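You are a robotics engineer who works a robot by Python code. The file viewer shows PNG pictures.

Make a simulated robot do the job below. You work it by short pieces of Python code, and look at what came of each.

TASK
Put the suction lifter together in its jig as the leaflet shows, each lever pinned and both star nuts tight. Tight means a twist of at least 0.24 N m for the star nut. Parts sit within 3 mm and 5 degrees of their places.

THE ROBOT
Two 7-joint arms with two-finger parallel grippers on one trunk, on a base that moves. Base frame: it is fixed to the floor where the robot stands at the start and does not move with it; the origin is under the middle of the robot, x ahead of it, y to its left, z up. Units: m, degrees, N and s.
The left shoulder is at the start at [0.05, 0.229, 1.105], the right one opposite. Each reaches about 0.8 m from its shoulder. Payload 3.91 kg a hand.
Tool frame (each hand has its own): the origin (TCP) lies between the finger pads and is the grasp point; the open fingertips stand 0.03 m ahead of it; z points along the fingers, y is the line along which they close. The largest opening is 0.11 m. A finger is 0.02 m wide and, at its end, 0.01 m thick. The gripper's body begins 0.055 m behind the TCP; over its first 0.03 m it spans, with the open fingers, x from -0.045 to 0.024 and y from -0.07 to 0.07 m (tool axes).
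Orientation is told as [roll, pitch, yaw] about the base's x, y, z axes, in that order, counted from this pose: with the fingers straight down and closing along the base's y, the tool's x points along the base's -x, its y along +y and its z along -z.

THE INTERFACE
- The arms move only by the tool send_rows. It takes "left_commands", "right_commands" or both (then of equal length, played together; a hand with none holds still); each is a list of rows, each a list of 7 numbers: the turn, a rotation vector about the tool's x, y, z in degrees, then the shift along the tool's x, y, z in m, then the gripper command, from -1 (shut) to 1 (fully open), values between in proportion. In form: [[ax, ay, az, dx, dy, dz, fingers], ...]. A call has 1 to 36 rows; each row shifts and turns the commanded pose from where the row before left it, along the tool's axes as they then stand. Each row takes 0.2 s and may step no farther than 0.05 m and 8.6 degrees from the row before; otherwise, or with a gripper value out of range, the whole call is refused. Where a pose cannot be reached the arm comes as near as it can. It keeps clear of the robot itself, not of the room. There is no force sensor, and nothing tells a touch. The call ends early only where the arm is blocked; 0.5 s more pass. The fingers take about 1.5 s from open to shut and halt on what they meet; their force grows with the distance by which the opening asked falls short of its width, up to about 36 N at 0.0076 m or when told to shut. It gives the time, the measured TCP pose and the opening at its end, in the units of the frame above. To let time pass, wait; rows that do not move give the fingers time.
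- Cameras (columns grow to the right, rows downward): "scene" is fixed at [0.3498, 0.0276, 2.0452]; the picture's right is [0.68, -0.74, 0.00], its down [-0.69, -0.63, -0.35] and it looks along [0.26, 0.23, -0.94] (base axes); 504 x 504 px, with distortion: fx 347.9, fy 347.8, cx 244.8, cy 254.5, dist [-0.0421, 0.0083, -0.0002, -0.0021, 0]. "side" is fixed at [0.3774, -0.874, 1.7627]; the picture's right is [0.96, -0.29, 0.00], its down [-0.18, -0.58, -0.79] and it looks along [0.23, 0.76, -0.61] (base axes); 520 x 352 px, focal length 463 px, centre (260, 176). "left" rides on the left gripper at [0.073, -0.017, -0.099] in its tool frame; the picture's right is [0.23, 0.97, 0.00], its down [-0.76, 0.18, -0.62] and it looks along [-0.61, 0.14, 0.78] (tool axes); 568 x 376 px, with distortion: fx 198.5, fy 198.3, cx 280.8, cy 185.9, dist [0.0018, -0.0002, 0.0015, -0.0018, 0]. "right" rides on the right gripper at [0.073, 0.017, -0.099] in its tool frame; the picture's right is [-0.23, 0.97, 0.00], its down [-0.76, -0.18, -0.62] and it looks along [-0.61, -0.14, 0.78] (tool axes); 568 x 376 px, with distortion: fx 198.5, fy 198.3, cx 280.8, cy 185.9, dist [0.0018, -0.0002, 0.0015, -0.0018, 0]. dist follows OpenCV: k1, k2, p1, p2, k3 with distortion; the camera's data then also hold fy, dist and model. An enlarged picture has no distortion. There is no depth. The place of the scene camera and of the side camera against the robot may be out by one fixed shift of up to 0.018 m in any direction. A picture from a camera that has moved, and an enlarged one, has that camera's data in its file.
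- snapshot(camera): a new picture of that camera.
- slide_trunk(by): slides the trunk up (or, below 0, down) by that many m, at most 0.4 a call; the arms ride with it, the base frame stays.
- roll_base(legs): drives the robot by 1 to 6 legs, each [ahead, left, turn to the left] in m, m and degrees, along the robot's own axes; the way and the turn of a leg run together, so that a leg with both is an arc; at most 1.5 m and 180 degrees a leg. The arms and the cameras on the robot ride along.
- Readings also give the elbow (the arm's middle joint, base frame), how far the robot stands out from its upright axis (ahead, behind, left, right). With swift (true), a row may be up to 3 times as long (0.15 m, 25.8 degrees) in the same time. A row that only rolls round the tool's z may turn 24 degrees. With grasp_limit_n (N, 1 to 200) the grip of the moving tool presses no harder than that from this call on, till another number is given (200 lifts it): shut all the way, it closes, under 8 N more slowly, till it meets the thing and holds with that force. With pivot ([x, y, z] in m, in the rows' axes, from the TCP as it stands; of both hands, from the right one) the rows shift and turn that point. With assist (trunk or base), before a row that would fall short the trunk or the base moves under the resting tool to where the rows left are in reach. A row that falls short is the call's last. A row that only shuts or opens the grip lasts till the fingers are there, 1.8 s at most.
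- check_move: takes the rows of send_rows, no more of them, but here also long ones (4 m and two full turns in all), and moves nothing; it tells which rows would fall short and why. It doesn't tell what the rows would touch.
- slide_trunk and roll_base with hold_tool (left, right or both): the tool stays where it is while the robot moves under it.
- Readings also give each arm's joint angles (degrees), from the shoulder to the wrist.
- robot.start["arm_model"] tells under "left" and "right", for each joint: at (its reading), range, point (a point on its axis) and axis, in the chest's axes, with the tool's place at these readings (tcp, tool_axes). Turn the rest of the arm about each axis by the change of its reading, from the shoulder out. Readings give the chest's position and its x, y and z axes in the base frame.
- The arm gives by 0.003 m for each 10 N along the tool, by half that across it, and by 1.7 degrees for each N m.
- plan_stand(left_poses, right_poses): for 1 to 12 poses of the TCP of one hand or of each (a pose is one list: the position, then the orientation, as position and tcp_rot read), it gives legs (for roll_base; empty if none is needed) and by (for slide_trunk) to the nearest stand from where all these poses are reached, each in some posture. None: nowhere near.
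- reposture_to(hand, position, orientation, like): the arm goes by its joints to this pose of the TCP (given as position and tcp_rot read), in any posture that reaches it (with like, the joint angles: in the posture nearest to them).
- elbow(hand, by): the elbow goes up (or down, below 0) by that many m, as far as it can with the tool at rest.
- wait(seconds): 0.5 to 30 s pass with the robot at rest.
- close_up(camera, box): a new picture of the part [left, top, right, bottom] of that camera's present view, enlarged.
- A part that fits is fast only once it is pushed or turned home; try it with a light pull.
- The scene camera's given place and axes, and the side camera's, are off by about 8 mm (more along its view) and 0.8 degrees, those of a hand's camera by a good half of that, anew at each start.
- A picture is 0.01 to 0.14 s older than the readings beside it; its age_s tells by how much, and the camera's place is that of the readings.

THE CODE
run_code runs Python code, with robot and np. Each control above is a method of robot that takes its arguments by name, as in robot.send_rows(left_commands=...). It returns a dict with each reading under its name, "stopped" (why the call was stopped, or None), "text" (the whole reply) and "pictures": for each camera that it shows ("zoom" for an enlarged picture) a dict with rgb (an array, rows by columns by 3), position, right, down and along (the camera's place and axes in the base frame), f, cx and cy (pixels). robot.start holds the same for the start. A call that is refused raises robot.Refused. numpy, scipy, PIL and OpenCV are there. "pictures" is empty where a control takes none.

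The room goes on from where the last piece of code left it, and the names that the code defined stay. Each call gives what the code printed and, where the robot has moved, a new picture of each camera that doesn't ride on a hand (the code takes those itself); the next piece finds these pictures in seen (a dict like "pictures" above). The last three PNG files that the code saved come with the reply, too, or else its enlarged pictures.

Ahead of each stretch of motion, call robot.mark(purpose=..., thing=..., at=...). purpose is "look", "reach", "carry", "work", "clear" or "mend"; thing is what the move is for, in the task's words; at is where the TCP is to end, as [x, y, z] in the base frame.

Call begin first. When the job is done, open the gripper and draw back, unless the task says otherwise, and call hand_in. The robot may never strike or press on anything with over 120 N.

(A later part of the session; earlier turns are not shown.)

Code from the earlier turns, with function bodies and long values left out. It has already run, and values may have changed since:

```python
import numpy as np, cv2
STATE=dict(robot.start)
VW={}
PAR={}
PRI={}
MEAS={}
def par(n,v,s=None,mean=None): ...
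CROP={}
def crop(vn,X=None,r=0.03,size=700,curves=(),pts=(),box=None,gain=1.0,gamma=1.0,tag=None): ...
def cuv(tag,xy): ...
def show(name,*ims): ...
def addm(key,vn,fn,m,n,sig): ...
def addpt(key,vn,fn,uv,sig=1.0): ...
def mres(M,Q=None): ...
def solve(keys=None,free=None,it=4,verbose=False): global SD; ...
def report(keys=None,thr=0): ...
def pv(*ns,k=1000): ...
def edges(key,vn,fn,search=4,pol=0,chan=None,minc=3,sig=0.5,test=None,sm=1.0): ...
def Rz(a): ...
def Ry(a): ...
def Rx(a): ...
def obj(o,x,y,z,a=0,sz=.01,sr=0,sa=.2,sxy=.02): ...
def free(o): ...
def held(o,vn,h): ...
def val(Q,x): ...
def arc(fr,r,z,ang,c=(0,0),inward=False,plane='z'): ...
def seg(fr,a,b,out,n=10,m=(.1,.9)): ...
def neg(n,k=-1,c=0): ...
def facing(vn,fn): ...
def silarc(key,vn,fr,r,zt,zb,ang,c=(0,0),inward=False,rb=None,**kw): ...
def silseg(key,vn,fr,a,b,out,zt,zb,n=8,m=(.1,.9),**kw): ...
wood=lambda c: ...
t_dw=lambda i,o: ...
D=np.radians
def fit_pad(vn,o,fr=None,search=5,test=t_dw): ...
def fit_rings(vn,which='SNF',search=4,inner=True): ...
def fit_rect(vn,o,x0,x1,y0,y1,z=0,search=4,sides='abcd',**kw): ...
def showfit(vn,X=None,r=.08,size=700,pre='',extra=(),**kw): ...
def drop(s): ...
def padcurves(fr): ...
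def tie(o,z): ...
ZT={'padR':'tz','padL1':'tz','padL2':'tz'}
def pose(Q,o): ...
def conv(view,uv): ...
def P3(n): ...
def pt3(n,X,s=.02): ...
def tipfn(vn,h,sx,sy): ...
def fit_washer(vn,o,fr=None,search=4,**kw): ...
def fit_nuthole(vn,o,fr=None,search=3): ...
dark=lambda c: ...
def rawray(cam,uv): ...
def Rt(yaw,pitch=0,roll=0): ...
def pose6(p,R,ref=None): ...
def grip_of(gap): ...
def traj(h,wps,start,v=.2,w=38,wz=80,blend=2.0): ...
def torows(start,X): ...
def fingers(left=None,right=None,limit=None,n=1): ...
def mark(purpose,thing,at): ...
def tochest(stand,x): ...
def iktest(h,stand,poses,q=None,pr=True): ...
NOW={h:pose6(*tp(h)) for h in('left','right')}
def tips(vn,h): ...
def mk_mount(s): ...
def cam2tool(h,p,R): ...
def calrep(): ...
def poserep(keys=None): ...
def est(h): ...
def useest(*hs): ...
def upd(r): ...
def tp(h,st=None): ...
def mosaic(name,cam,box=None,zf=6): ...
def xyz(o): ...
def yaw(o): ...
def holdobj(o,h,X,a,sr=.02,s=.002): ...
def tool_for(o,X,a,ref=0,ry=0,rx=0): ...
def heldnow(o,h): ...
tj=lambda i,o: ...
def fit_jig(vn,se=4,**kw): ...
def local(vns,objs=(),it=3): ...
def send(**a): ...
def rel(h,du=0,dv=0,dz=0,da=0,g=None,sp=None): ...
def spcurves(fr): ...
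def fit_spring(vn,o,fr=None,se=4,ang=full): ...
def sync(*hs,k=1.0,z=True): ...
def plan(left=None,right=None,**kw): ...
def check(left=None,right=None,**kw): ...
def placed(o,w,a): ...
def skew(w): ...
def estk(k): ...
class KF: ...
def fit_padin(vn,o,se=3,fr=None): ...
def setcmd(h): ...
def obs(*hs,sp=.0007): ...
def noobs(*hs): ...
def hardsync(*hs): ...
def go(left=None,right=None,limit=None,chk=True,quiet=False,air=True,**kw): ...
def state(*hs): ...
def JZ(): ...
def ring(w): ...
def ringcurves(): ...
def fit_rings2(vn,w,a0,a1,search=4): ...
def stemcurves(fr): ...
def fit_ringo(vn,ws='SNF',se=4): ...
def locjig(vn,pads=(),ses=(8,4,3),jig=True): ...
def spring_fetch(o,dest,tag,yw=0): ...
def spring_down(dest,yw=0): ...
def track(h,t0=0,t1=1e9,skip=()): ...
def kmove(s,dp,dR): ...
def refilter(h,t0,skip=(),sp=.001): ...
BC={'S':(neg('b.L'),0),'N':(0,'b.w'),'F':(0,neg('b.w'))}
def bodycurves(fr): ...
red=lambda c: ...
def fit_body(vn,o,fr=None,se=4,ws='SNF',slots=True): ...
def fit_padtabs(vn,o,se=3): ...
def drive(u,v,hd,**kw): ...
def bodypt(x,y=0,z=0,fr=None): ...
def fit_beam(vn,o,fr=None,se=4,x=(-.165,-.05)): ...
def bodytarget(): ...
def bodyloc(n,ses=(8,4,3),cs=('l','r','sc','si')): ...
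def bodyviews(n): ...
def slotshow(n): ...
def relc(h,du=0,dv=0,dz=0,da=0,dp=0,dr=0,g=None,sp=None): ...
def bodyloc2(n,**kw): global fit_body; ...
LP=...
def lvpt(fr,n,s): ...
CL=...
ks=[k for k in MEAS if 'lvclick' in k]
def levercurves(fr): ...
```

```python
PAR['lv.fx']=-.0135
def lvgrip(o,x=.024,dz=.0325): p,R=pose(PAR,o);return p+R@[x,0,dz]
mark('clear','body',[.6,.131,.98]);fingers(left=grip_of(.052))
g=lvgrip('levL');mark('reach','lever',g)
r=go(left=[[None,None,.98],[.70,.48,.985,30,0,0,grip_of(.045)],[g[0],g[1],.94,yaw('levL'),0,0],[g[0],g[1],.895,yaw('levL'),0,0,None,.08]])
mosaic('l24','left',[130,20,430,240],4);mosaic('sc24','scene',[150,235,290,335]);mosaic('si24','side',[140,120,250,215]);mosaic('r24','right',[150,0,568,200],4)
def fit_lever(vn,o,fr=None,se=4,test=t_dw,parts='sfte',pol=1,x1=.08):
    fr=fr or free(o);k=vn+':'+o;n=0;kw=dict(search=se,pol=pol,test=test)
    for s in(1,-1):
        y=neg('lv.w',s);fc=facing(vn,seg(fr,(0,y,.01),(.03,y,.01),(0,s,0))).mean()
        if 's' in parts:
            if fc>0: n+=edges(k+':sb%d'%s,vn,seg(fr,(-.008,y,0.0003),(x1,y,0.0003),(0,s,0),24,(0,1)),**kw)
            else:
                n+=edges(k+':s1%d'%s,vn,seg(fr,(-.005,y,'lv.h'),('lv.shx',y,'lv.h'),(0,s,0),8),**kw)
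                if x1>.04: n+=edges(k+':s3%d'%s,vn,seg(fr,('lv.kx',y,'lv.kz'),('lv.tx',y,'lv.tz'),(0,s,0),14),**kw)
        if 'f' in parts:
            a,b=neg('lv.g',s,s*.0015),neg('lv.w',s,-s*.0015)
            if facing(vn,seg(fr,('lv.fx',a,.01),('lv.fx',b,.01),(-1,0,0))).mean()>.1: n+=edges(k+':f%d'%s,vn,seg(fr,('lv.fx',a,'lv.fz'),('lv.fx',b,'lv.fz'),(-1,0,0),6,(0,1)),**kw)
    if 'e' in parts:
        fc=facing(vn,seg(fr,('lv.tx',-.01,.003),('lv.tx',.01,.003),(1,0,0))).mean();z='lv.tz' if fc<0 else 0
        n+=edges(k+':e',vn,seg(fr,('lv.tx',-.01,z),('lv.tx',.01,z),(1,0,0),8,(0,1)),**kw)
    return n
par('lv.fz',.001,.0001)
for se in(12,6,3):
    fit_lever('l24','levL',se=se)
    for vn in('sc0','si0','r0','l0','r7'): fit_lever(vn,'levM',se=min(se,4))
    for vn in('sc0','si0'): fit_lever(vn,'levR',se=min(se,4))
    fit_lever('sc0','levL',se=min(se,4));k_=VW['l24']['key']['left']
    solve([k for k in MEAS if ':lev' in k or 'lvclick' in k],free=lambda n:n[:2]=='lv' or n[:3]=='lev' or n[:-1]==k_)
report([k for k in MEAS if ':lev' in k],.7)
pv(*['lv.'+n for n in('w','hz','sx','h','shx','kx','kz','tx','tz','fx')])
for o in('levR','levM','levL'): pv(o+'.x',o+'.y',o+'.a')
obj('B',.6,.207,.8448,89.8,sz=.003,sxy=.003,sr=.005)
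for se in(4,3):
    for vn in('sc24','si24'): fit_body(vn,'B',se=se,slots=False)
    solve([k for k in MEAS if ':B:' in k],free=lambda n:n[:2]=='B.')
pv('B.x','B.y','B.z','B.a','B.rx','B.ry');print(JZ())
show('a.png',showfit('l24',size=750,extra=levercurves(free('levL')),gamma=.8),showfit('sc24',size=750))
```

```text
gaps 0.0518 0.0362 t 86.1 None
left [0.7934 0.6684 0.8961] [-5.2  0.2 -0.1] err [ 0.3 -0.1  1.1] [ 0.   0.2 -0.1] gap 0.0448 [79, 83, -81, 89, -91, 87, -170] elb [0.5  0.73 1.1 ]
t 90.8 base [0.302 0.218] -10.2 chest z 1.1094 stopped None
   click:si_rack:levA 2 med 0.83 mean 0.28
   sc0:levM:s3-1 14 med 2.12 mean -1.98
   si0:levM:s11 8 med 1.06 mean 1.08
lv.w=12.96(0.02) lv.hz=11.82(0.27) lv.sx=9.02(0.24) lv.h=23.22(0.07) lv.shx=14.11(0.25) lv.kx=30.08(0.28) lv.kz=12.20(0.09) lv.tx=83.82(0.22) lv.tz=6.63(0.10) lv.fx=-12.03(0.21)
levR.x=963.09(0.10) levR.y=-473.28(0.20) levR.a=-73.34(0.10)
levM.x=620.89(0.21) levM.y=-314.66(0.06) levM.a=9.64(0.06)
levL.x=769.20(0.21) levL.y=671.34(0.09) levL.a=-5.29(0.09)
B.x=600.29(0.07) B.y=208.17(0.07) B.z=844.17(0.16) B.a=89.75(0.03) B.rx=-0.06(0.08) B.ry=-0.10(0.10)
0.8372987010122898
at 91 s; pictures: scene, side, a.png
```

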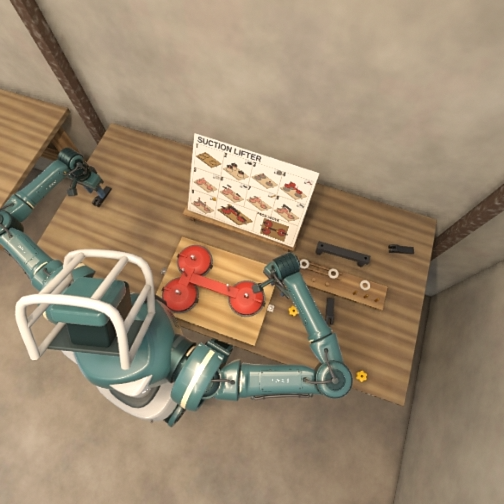

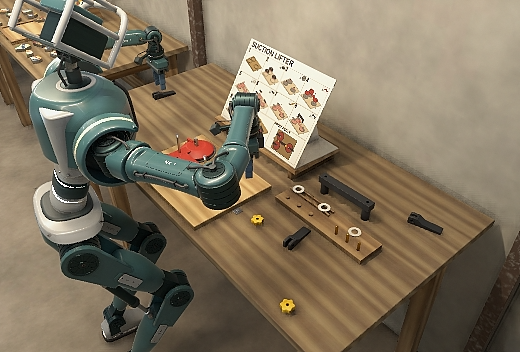

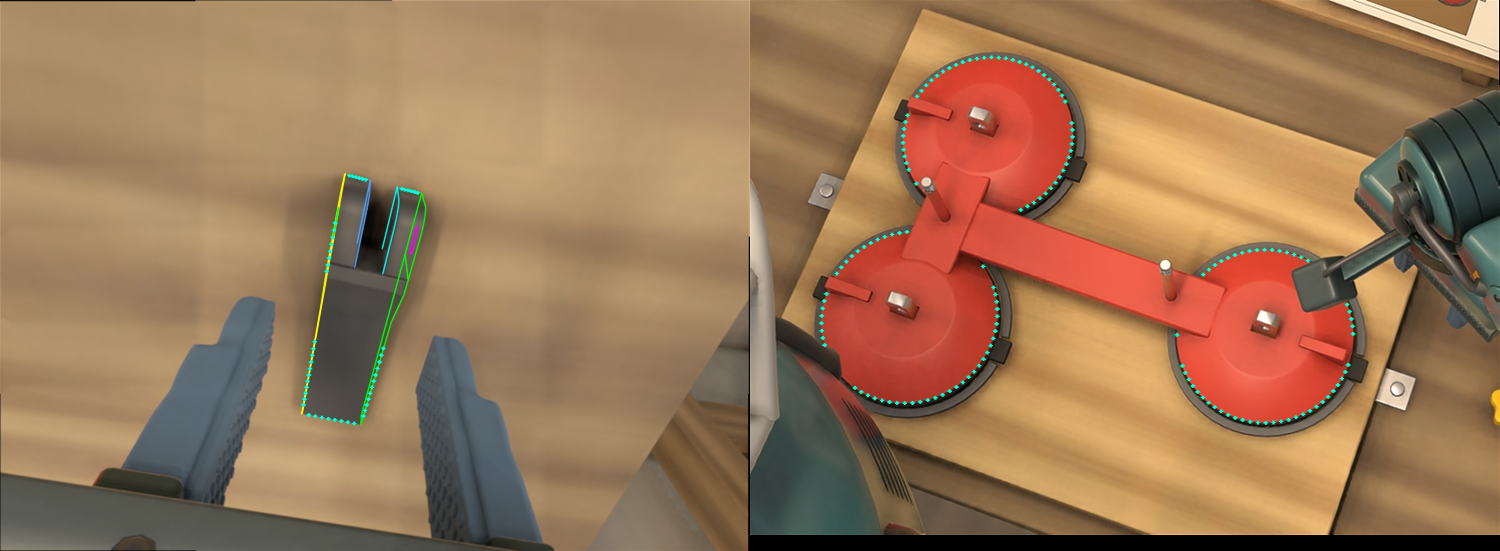

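```python
obs('left',sp=.001)
def lever_grip(h,o,ho,tag,pitch=0):
    g=lvgrip(o);a=yaw(o)
    r=go(**{h:[[g[0],g[1],g[2]+.012,a,0,0,None,.1],[g[0],g[1],g[2]+.0005,a,0,0,None,.04]]})
    if r is None or r['stopped']: return False
    fingers(**{h:-1},limit=25);lever_held(h,o,ho,tag);return True
def lever_held(h,o,ho,tag):
    mosaic(tag,h,[200,40,370,240],5);holdobj(ho,h,xyz(o),yaw(o),sr=.002,s=.001);PRI[ho+'.z']=(PAR[ho+'.z'],.0003)
    for se in(12,6,3):
        fit_lever(tag,ho,held(ho,tag,h),se,parts='sf',x1=.012);solve([k for k in MEAS if ':'+ho in k],free=lambda n:n.startswith(ho+'.'))
    pv(*[ho+'.'+t for t in('x','y','z','a','rx','ry')]);show('a.png',showfit(tag,size=600,extra=levercurves(held(ho,tag,h)),gamma=.8))
if lever_grip('left','levL','hL','l25'):
    mark('carry','lever',[.70,.52,.99])
    go(left=[[None,None,.89,None,None,None,None,.1],[.70,.53,.995,50,0,0]])
    mark('reach','washer',[.79,-.174,.88]);drive(.236,.05,0)
```

```text
left [0.793  0.6704 0.8515] [-5.2  0.1 -0.1] err [-0.1  1.3 -0.8] [ 0.1  0.1 -0.1] gap 0.0448 [74, 83, -84, 87, -91, 80, -171] elb [0.5  0.73 1.09]
t 92.2 base [0.302 0.218] -10.2 chest z 1.1094 stopped None
gaps 0.0254 0.0362 t 93.4 None
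hL.x=-22.52(0.10) hL.y=-1.12(1.00) hL.z=-32.14(0.30) hL.a=-0.15(0.13) hL.rx=0.13(0.11) hL.ry=-0.13(0.11)
left [0.6982 0.5304 0.9947] [49.9 -0.1  0.1] err [-1.8  0.4 -0.3] [-0.1 -0.1  0.1] gap 0.0254 [85, 86, -69, 122, -82, 104, -83] elb [0.49 0.73 1.11]
t 96.2 base [0.302 0.218] -10.2 chest z 1.1094 stopped None
left [0.5731 0.4266 0.9949] [59.8  0.   0. ] err [0. 0. 0.] [0. 0. 0.] gap 0.0254 [85, 86, -69, 122, -82, 104, -83] elb [0.33 0.59 1.11]
right [ 0.6249 -0.2183  0.9789] [-19.4   0.3  -0.1] err [0. 0. 0.] [0. 0. 0.] gap 0.0362 [103, 64, -93, 118, -81, 95, -107] elb [ 0.43 -0.45  1.15]
t 98.4 base [0.238 0.054] -0.1 chest z 1.1096 stopped None
at 98 s; pictures: scene, side, a.png
```

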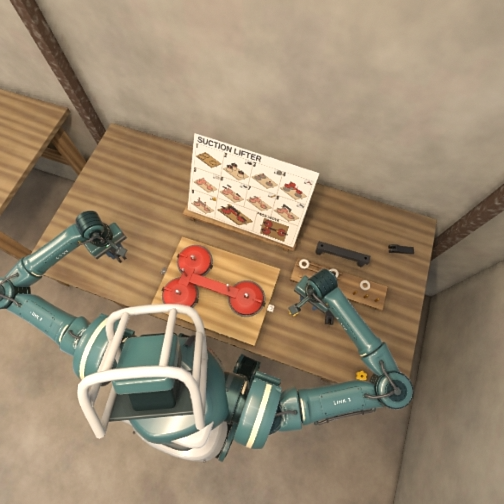

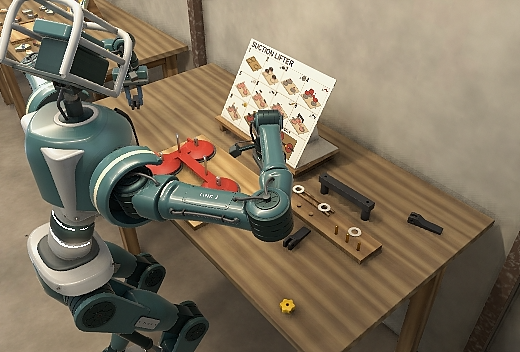

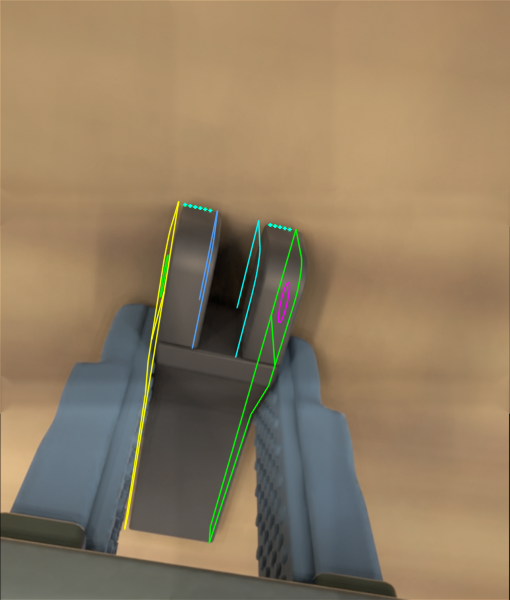

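```python
print(xyz('w1'),xyz('w2'),xyz('w3'),PAR['rack.z'])
b=xyz('w1');mark('reach','washer',[b[0],b[1],b[2]+.026])
go(right=[[b[0]-.02,b[1]-.005,.94,-80,0,0,grip_of(.047)],[b[0],b[1],.91,-90,0,0],[b[0],b[1],.89,-90,0,0,None,.05]])
mosaic('r26','right',[150,20,420,240],4)
for se in(10,5,3): fit_washer('r26','w1',search=se);local(['r26'])
report([k for k in MEAS if k[:3]=='r26']);useest('right');state('right')
show('a.png',showfit('r26',size=800,extra=[tips('r26','right')[[0,2]],tips('r26','right')[[1,3]]]))
```

```text
[ 0.7882 -0.1735  0.8456] [ 0.788  -0.2835  0.8456] [ 0.7861 -0.404   0.8375] 0.8347206098626305
right [ 0.7886 -0.1734  0.8892] [-89.9  -0.2  -0.1] err [ 0.4  0.1 -0.8] [ 0.1 -0.2 -0.1] gap 0.0472 [92, 37, -98, 76, -87, 83, -51] elb [ 0.55 -0.35  1.11]
t 101.5 base [0.238 0.053] -0.1 chest z 1.1104 stopped None
   r26:w1:o 30 med 0.18 mean 0.14
   r26:w1:i 30 med 0.25 mean 0.09
right [ 0.7886 -0.1735  0.8896] [-89.9  -0.2  -0.1] err [0.3 0.  0.2] [ 0.  -0.1 -0. ] gap 0.0472 [92, 37, -98, 76, -87, 83, -51] elb [ 0.55 -0.35  1.11]
t 101.5 base [0.238 0.053] -0.1 chest z 1.1104 stopped None
at 102 s; pictures: scene, side, a.png
```

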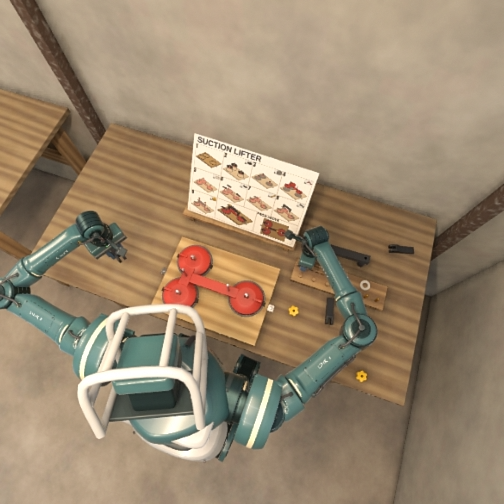

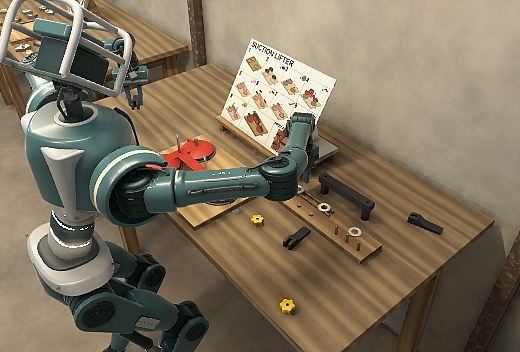

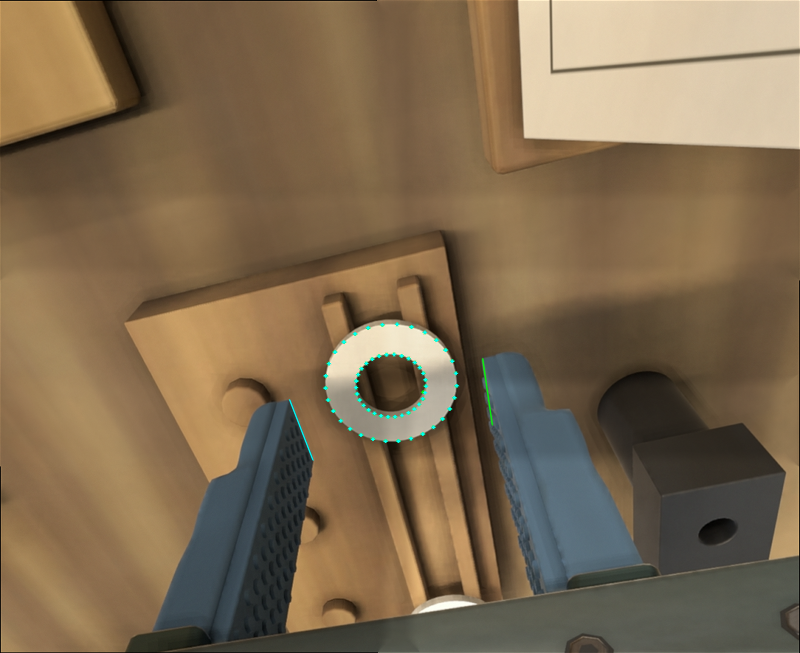

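```python
obs('right',sp=.001)
def washer_grip(o,tag,yw,dz):
    b=xyz(o)
    if dz is not None:
        r=go(right=[[b[0],b[1],b[2]+dz,yw,0,0,None,.04]],blend=1.5)
        if r is None or r['stopped']: return False
    fingers(right=-1,limit=15)
    if not .033<STATE['right_finger_gap']<.038: return False
    drop(':hW');holdobj('hW','right',b,yw,sr=.01,s=.001);PRI['hW.a']=(PAR['hW.a'],0);washer_inhand(tag+'g');return True
def washer_inhand(tag):
    if tag not in VW: mosaic(tag,'right',[225,110,345,215],6)
    drop(':hW')
    for se in(14,7,3):
        fit_washer(tag,'hW',held('hW',tag,'right'),se);MEAS.pop(tag+':hW:o',None)
        edges(tag+':hW:o',tag,arc(held('hW',tag,'right'),'w.ro',0,D(np.r_[np.arange(130,231,6),np.arange(-50,51,6)])),search=se,pol=-1,chan=[0,.3,.7],minc=4)
        solve([k for k in MEAS if ':hW' in k],free=lambda n:n.startswith('hW.'))
    pv(*['hW.'+t for t in('x','y','z','rx','ry')]);report([k for k in MEAS if ':hW' in k],.5)
def wcurves(fr):
    p,R=fr(PAR);a=np.linspace(0,2*np.pi,50);return [np.c_[r*np.cos(a),r*np.sin(a),0*a]@R.T+p for r in(PAR['w.ro'],PAR['w.ri'])]
def stemat(w): p,R=pose(PAR,'B');q=p+R@[val(PAR,BC[w][0]),val(PAR,BC[w][1]),0];q[2]=JZ();return q
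def locbody(vn,ses=(8,4,3),ws='SNF',jig=True):
    for se in ses:
        fit_body(vn,'B',se=se,slots=False,ws=ws);fit_ringo(vn,ws,se=se)
        if jig: fit_jig(vn,se)
        local([vn])
    print('rms',np.round(np.median(np.abs(np.concatenate([mres(M) for M in MEAS.values() if M['v']==vn]))),2))
def washer_carry(w,tag):
    t=tool_for('hW',xyz('p'+w)+[0,0,.0555+.009],-90,-90);t[3:]=-90,0,0;n=NOW['right'];mark('carry','washer',t)
    via=[[.70,-.08,.975,-90,0,0],[t[0],t[1]-.03,.975]] if w!='S' else [[.68,-.15,.96,-70,0,0],[t[0],t[1]-.01,.955,-90]]
    r=go(right=[[None,None,n[2]+.02,None,None,None,None,.07],[n[0]-.03,n[1]+.01,.94]]+via+[[t[0],t[1],t[2]+.012],list(t)+[None,.03]])
    if r is None: return
    mosaic(tag,'right',[30,0,540,250],4);locbody(tag);useest('right');washer_inhand(tag)
    print('offset',heldnow('hW','right')[:3]-xyz('p'+w))
    show('a.png',showfit(tag,size=900),crop(tag,xyz('p'+w)+[0,0,.055],.027,440,gamma=.8,curves=stemcurves(free('p'+w))[1:3]+wcurves(held('hW',tag,'right'))))
for w in'NFS': print(w,stemat(w)-xyz('p'+w))
if washer_grip('w1','r27',-90,.0262): washer_carry('F','r27')
```

```text
N [-0.0002  0.0005  0.    ]
F [0.0004 0.0013 0.    ]
S [-0.0005  0.0015  0.    ]
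right [ 0.7881 -0.1738  0.872 ] [-89.9  -0.1  -0.1] err [-0.1 -0.3  0.1] [ 0.1 -0.1 -0.1] gap 0.0472 [90, 36, -99, 76, -88, 82, -51] elb [ 0.55 -0.35  1.1 ]
t 102.6 base [0.238 0.053] -0.1 chest z 1.1104 stopped None
gaps 0.0254 0.034 t 103.9 None
hW.x=0.16(0.18) hW.y=0.05(0.05) hW.z=-25.29(0.31) hW.rx=0.00(0.25) hW.ry=0.66(0.29)
   r27g:hW:i 30 med 0.60 mean 0.57
right [0.6683 0.2085 0.9285] [-90.3   0.3   0.1] err [1.4 1.4 1.4] [-0.3  0.3  0.1] gap 0.0340 [96, -15, -96, 62, -81, 86, -13] elb [ 0.58 -0.08  1.14]
t 107.8 base [0.238 0.053] -0.1 chest z 1.1066 stopped None
rms 0.73
hW.x=0.24(0.26) hW.y=-0.00(0.07) hW.z=-25.57(0.43) hW.rx=0.16(0.32) hW.ry=0.06(0.38)
offset [0.0017 0.0016 0.0652]
at 108 s; pictures: scene, side, a.png
```

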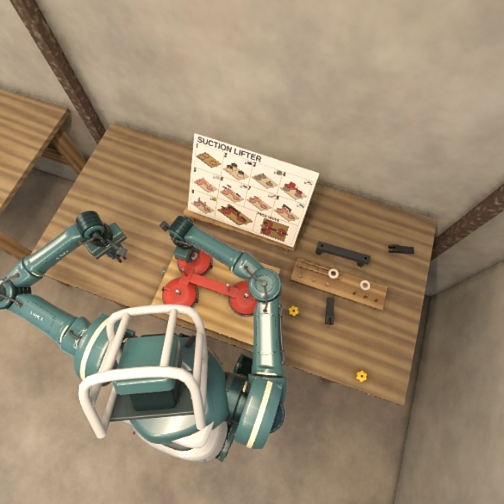

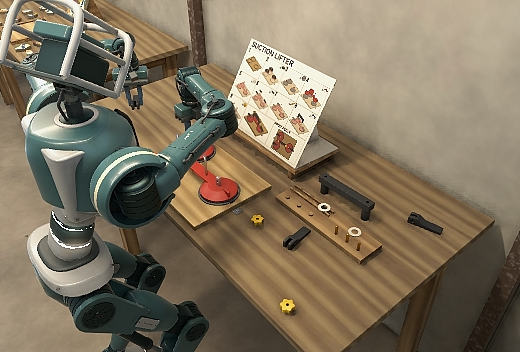

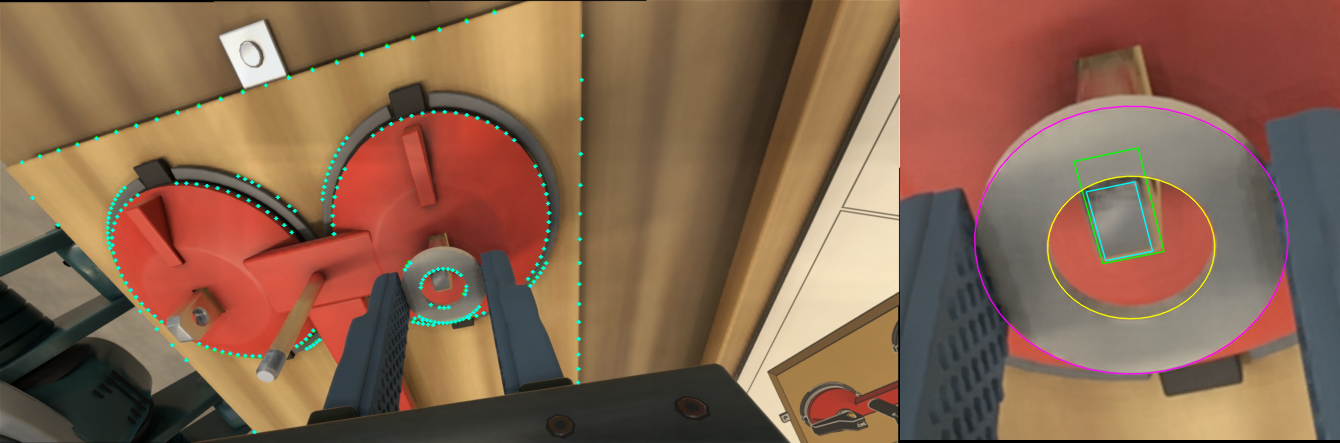

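```python
def washer_down(w):
    obs('right',sp=.001)
    t=tool_for('hW',xyz('p'+w)+[0,0,.03],-90,-90);z=PAR['B.z']+PAR['b.h']+.0308
    r=go(right=[[t[0],t[1],NOW['right'][2]-.004,-90,0,0,None,.015],[t[0],t[1],z+.018,None,0,0,None,.025],[t[0],t[1],z+.003,None,0,0,None,.05],[t[0],t[1],z,None,0,0,None,.015]],blend=1,air=False)
    mosaic('tmp','right',[210,90,360,230],4)
    show('b.png',crop('tmp',size=450,curves=wcurves(held('hW','tmp','right')),gamma=.8))
    print(heldnow('hW','right')[:3]-xyz('p'+w))
washer_down('F')
```

```text
right [0.6661 0.2055 0.8965] [-90.3   0.3   0.1] err [-0.8 -1.4  1.2] [-0.3  0.3  0.1] gap 0.0340 [93, -14, -98, 63, -83, 83, -13] elb [ 0.58 -0.08  1.12]
t 109.7 base [0.238 0.053] -0.1 chest z 1.1066 stopped None
[-0.0007 -0.0012  0.0336]
at 110 s; pictures: scene, side, b.png
```

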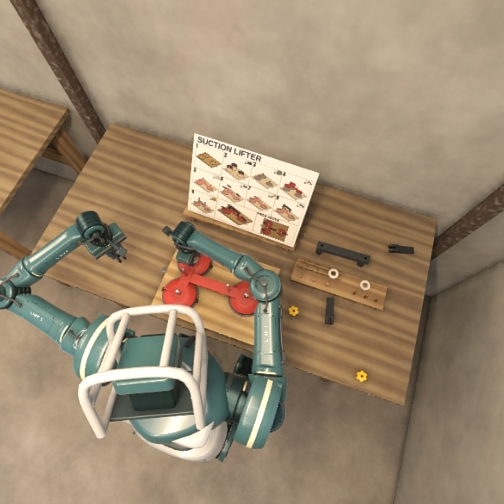

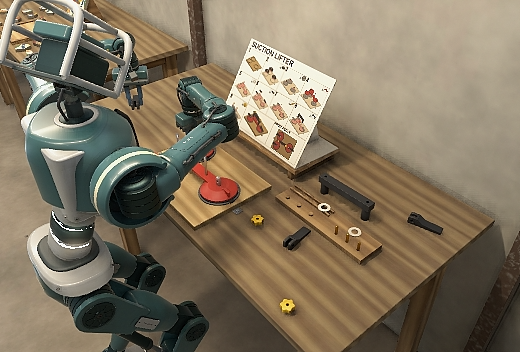

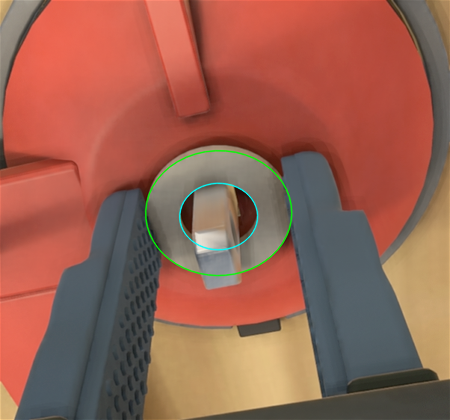

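```python
def washer_hover(o,yw,tag,gap=.047,hov=.044):
    mark('clear','washer',[*NOW['right'][:2],.975]);fingers(right=grip_of(gap))
    b=xyz(o);mark('reach','washer',[b[0],b[1],b[2]+.026])
    r=go(right=[[None,None,.975],[.72,-.14,.975,(yw-90)/2,0,0],[b[0]-.005,b[1]+.005,.935,yw,0,0],[b[0],b[1],b[2]+hov+.02,yw,0,0],[b[0],b[1],b[2]+hov,yw,0,0,None,.05]])
    if r is None or r['stopped']: return False
    mosaic(tag,'right',[190,60,390,240],4)
    for se in(10,5,3): fit_washer(tag,o,search=se);local([tag])
    report([k for k in MEAS if k[:3]==tag]);useest('right');state('right');obs('right',sp=.001);return True
if washer_hover('w2',-90,'r28'):
    mosaic('sc28','scene',[150,235,290,335]);show('b.png',crop('sc28',size=700))
    if washer_grip('w2','r29',-90,.027): washer_carry('N','r29')
```

```text
gaps 0.0254 0.047 t 110.4 None
right [ 0.7873 -0.2835  0.889 ] [-90.3   0.    0.2] err [-0.7 -0.1 -0.6] [-0.3  0.   0.2] gap 0.0470 [92, 48, -98, 74, -87, 83, -64] elb [ 0.51 -0.4   1.11]
t 114.8 base [0.238 0.053] -0.1 chest z 1.1083 stopped None
   r28:w2:o 30 med 0.24 mean 0.09
   r28:w2:i 30 med 0.20 mean 0.05
right [ 0.7874 -0.283   0.8894] [-90.3  -0.    0.2] err [-0.2  0.5  0. ] [-0.2 -0.   0.2] gap 0.0470 [92, 48, -98, 74, -87, 83, -64] elb [ 0.51 -0.4   1.11]
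t 114.8 base [0.238 0.053] -0.1 chest z 1.1083 stopped None
right [ 0.7884 -0.2846  0.8723] [-90.3  -0.    0.2] err [ 0.4 -1.1 -0.3] [-0.3 -0.   0.2] gap 0.0470 [90, 48, -99, 73, -88, 82, -65] elb [ 0.51 -0.39  1.1 ]
t 115.9 base [0.238 0.053] -0.1 chest z 1.1083 stopped None
gaps 0.0254 0.0337 t 117.1 None
hW.x=-2.11(0.17) hW.y=0.06(0.05) hW.z=-26.64(0.31) hW.rx=-0.20(0.26) hW.ry=0.67(0.29)
   r29g:hW:i 30 med 0.65 mean 0.63
right [0.5323 0.2052 0.9295] [-89.8   0.2   0.1] err [-1.  -0.9  1. ] [0.2 0.2 0.1] gap 0.0337 [99, -13, -95, 91, -81, 83, 13] elb [ 0.58 -0.09  1.16]
t 121.6 base [0.238 0.053] -0.1 chest z 1.1083 stopped None
rms 0.71
hW.x=-2.00(0.23) hW.y=0.03(0.06) hW.z=-27.04(0.41) hW.rx=0.02(0.32) hW.ry=0.04(0.37)
offset [-0.0006 -0.0003  0.065 ]
at 122 s; pictures: scene, side, b.png, a.png
```

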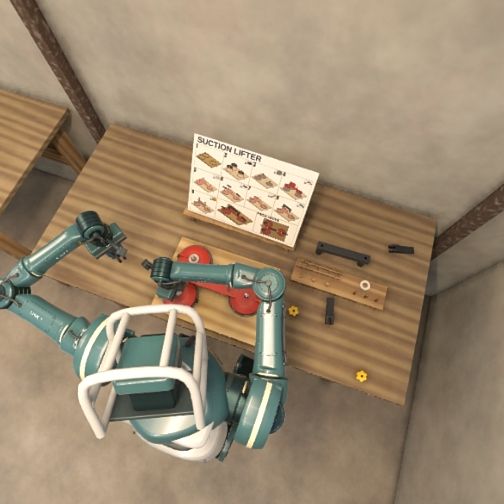

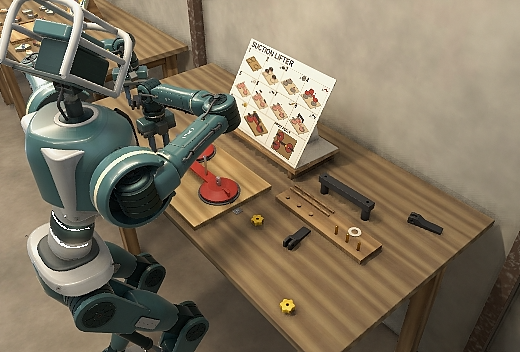

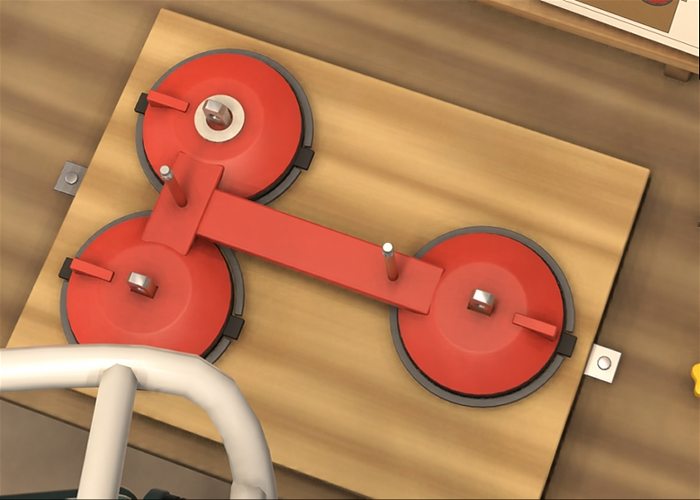

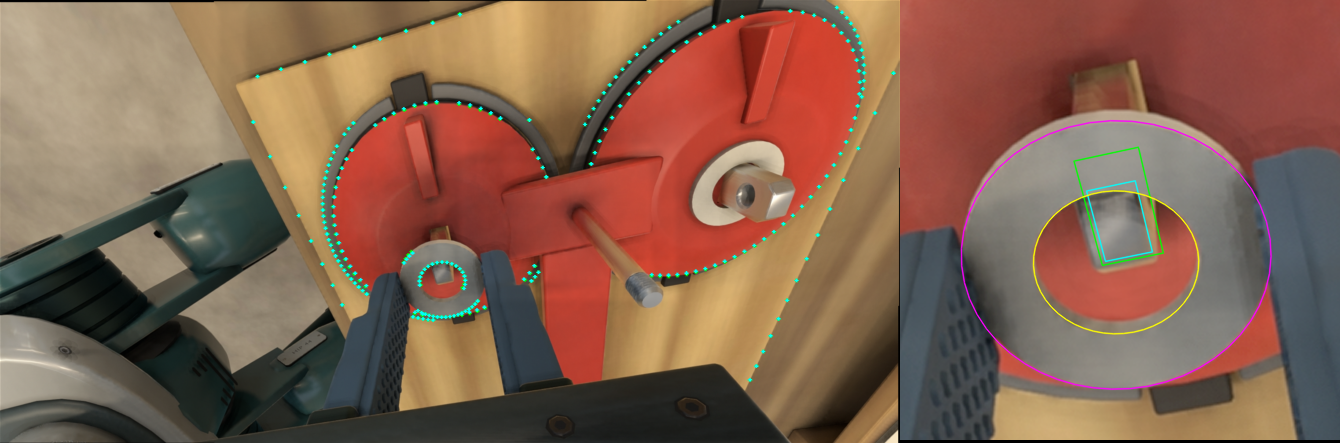

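```python
PAR['pN.y']-=.0008;PAR['pN.x']-=.0003
washer_down('N')
if heldnow('hW','right')[2]-JZ()<.035 and washer_hover('w3',-10,'r30',hov=.04):
    print(xyz('w3'));show('a.png',showfit('r30',size=700,extra=[tips('r30','right')[[0,2]],tips('r30','right')[[1,3]]]))
```

```text
right [0.532  0.2048 0.8965] [-89.8  -0.    0. ] err [-1.2 -0.4  1.2] [ 0.2 -0.   0. ] gap 0.0337 [96, -14, -99, 91, -84, 80, 13] elb [ 0.58 -0.09  1.14]
t 123.3 base [0.238 0.053] -0.1 chest z 1.1083 stopped None
[-0.0011 -0.0004  0.0321]
gaps 0.0254 0.0464 t 123.9 None
right [ 0.7852 -0.4045  0.876 ] [-10.1   0.2  -0.1] err [-0.9 -0.4 -1.5] [-0.1  0.2 -0.1] gap 0.0468 [88, 53, -94, 59, -88, 84, -164] elb [ 0.49 -0.42  1.1 ]
t 129.1 base [0.238 0.053] -0.1 chest z 1.1059 stopped None
   r30:w3:o 30 med 0.16 mean 0.15
   r30:w3:i 30 med 0.26 mean 0.25
right [ 0.7856 -0.4043  0.8764] [-10.1   0.1  -0.1] err [-0.1 -0.  -0.4] [-0.1  0.1 -0.1] gap 0.0468 [88, 53, -94, 59, -88, 84, -164] elb [ 0.49 -0.42  1.1 ]
t 129.1 base [0.238 0.053] -0.1 chest z 1.1059 stopped None
[ 0.7861 -0.404   0.8375]
at 129 s; pictures: scene, side, b.png, a.png
```

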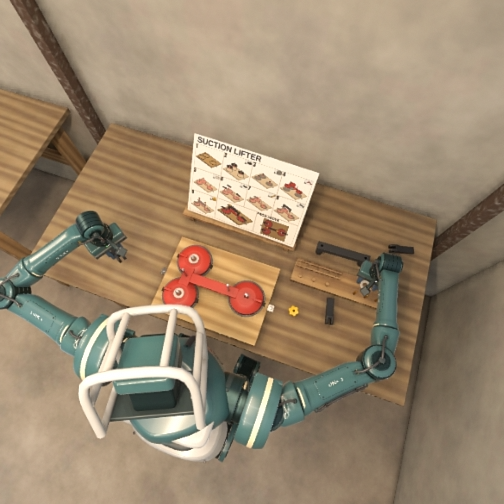

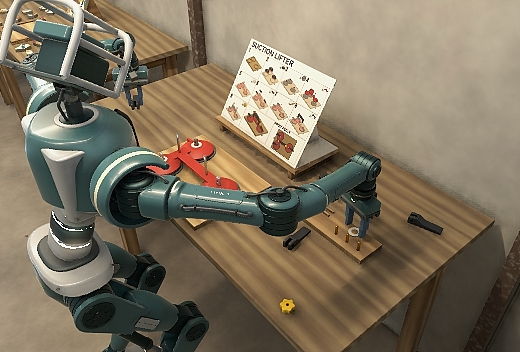

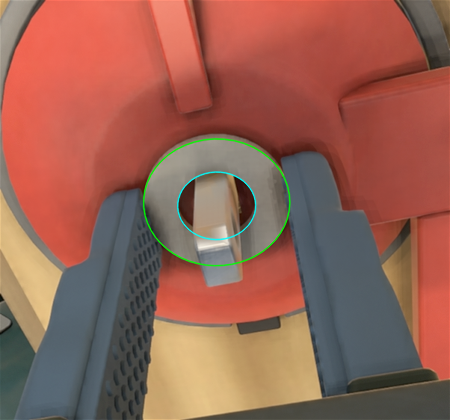

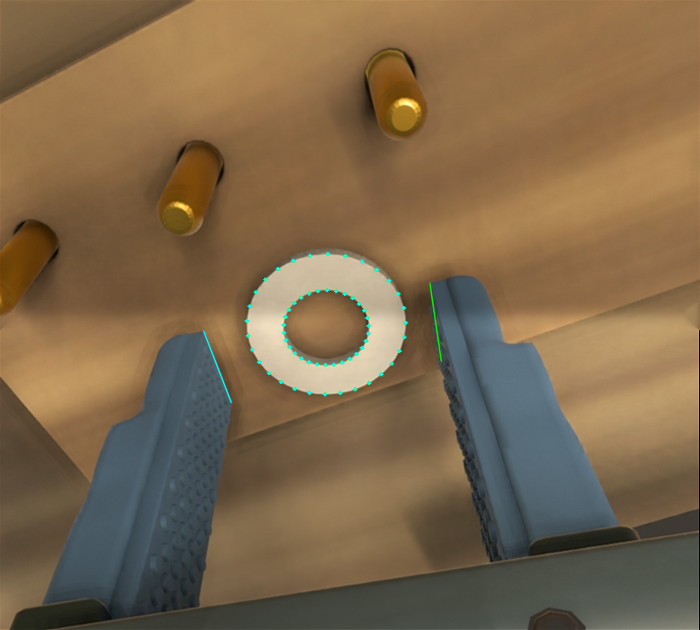

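```python
mosaic('r30p','right',[130,30,340,150],6)
if washer_grip('w3','r31',-10,.0272): washer_carry('S','r31')
```

```text
right [ 0.7873 -0.4034  0.8658] [-10.1   0.2  -0.1] err [1.2 0.7 1. ] [-0.1  0.2 -0.1] gap 0.0468 [86, 53, -94, 58, -88, 83, -164] elb [ 0.49 -0.41  1.09]
t 129.9 base [0.238 0.053] -0.1 chest z 1.1059 stopped None
gaps 0.0254 0.0351 t 131.1 None
hW.x=-1.13(0.17) hW.y=0.10(0.05) hW.z=-27.68(0.31) hW.rx=0.04(0.25) hW.ry=0.33(0.30)
   r31g:hW:i 30 med 0.64 mean 0.70
right [ 0.5984 -0.0189  0.9305] [-89.7   0.1  -0.2] err [-1.3  0.7  1. ] [ 0.3  0.1 -0.2] gap 0.0351 [97, 30, -94, 117, -85, 86, -4] elb [ 0.56 -0.32  1.14]
t 135.2 base [0.238 0.053] -0.1 chest z 1.1057 stopped None
rms 0.32
hW.x=-0.83(0.24) hW.y=0.04(0.07) hW.z=-28.25(0.42) hW.rx=0.20(0.34) hW.ry=-0.15(0.38)
offset [-0.0007  0.0005  0.0653]
at 135 s; pictures: scene, side, a.png
```

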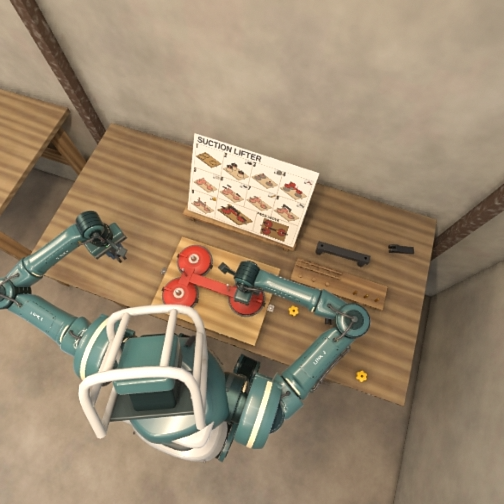

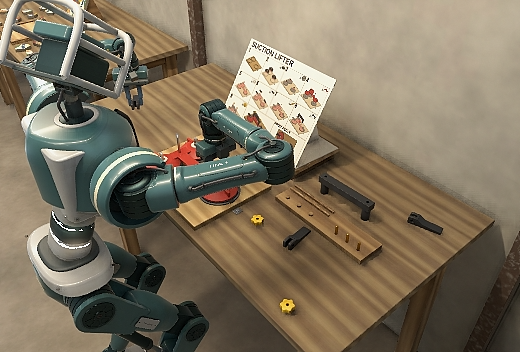

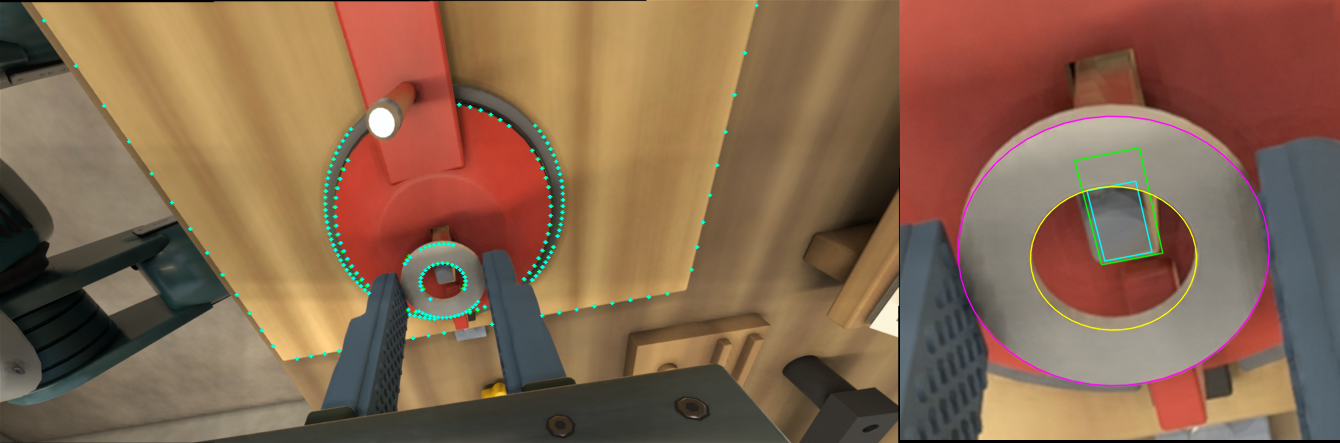

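```python
washer_down('S')
assert heldnow('hW','right')[2]-JZ()<.035
mark('clear','washer',[.70,-.25,.975]);fingers(right=grip_of(.045))
mosaic('l32','left',[200,40,370,240],5)
t_any=lambda i,o:dark(i)&(o[:,0]>i[:,0]+15)&(o[:,0]>o[:,2]*1.15)
def lever_inhand(h,ho,tag,ses=(10,5,3),test=t_any):
    drop(':'+ho);PRI[ho+'.y']=(-.0002,.0003)
    for se in ses:
        fit_lever(tag,ho,held(ho,tag,h),se,parts='sfe',x1=.012,test=test);solve([k for k in MEAS if ':'+ho in k],free=lambda n:n.startswith(ho+'.'))
    pv(*[ho+'.'+t for t in('x','y','z','a','rx','ry')]);report([k for k in MEAS if ':'+ho in k],.6)
lever_inhand('left','hL','l32')
def LZ(): return PAR['B.z']+PAR['b.h']+.003
def levtarget(w,dz): q=xyz('p'+w);return np.r_[q[:2],LZ()+dz],yaw('p'+w)-(180 if w=='S' else 0)
X_,a_=levtarget('F',.031);t=tool_for('hL',X_,a_,90);print(t);mark('carry','lever',t)
go(left=[[t[0],t[1]+.05,.985,t[3],0,0],[t[0],t[1],.96,t[3],0,0],[t[0],t[1],t[2]+.01,t[3],0,0,None,.1],list(t)+[None,.03]],right=[[None,None,.975],[.70,-.25,.975,-75,0,0]])
mosaic('l33','left',[0,0,568,250],4);locbody('l33');useest('left')
print(heldnow('hL','left')-np.r_[X_,a_,0,0])
show('a.png',showfit('l33',size=900),crop('l33',xyz('pF')+[0,0,.06],.03,450,gamma=.7,curves=stemcurves(free('pF'))[:3]+levercurves(held('hL','l33','left'))))
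show('c.png',showfit('l32',size=500,extra=levercurves(held('hL','l32','left')),gamma=.8))
```

```text
right [ 0.5986 -0.0191  0.8969] [-89.7   0.2  -0.1] err [-1.3  0.5  1.6] [ 0.3  0.2 -0.1] gap 0.0352 [93, 30, -98, 117, -90, 83, -3] elb [ 0.56 -0.32  1.12]
t 137.0 base [0.238 0.053] -0.1 chest z 1.111 stopped None
[-0.0012  0.0005  0.0313]
gaps 0.0254 0.0451 t 137.6 None
hL.x=-22.44(0.05) hL.y=0.02(0.05) hL.z=-32.34(0.14) hL.a=-0.14(0.12) hL.rx=0.12(0.11) hL.ry=-0.13(0.07)
[ 0.6669  0.2291  0.9308 89.8069  0.1262 -0.1218]
left [0.6668 0.2288 0.9297] [89.7  0.1 -0.1] err [-0.1 -0.3 -1.1] [-0.1 -0.   0.1] gap 0.0254 [80, 45, -76, 110, -95, 98, -27] elb [0.52 0.49 1.08]
right [ 0.6964 -0.249   0.9777] [-74.8   0.    0.1] err [-3.6  1.   2.7] [0.2 0.  0.1] gap 0.0451 [97, 59, -90, 101, -85, 95, -64] elb [ 0.46 -0.43  1.13]
t 140.3 base [0.238 0.053] -0.1 chest z 1.1152 stopped None
rms 0.6
[ 0.0001 -0.0002 -0.001   0.046   0.0448  0.242 ]
at 140 s; pictures: scene, side, b.png, a.png, c.png
```

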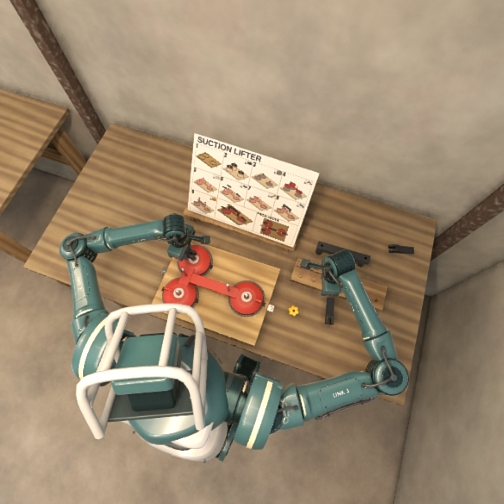

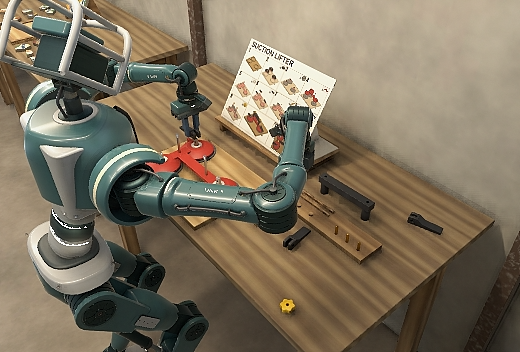

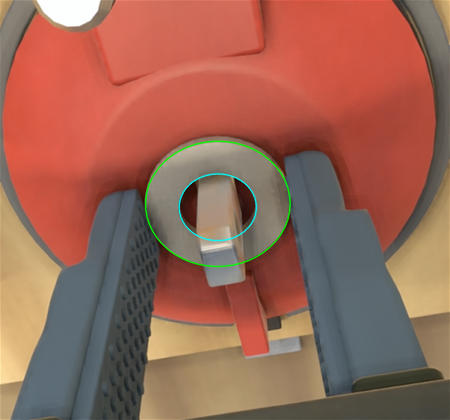

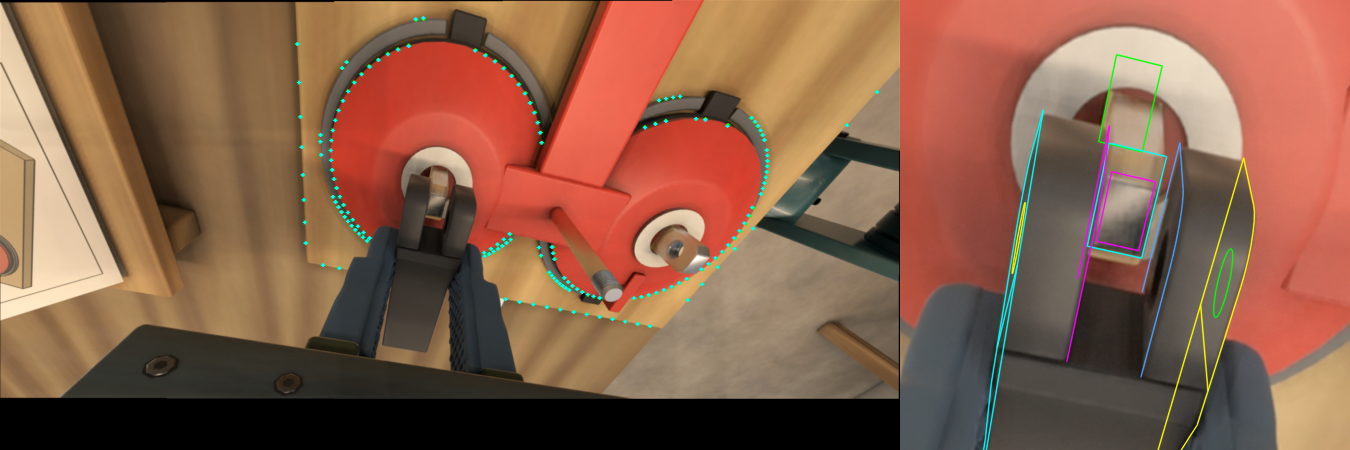

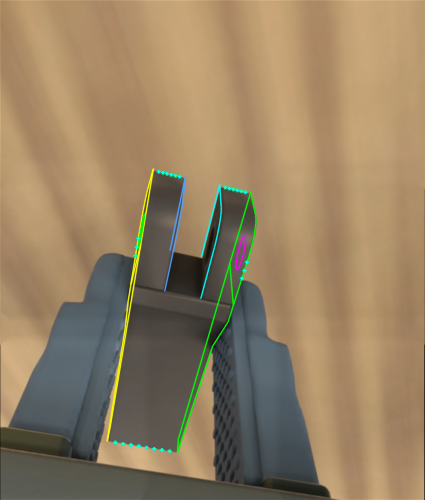

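```python
show('a.png',crop('r29',xyz('pF')+[0,0,.044],.02,500,gamma=.8,tag='A'),crop('l33',xyz('pN')+[0,0,.044],.02,500,gamma=.8,tag='B'),crop('r27',xyz('pN')+[0,0,.044],.02,500,gamma=.8,tag='C'))
show('b.png',crop('r29',xyz('pF')+[0,0,.044],.02,500,gamma=.8,curves=stemcurves(free('pF'))[1:]),crop('l33',xyz('pN')+[0,0,.044],.02,500,gamma=.8,curves=stemcurves(free('pN'))[1:]),crop('r27',xyz('pN')+[0,0,.044],.02,500,gamma=.8,curves=stemcurves(free('pN'))[1:]))
```

```text
at 140 s; pictures: a.png, b.png
```

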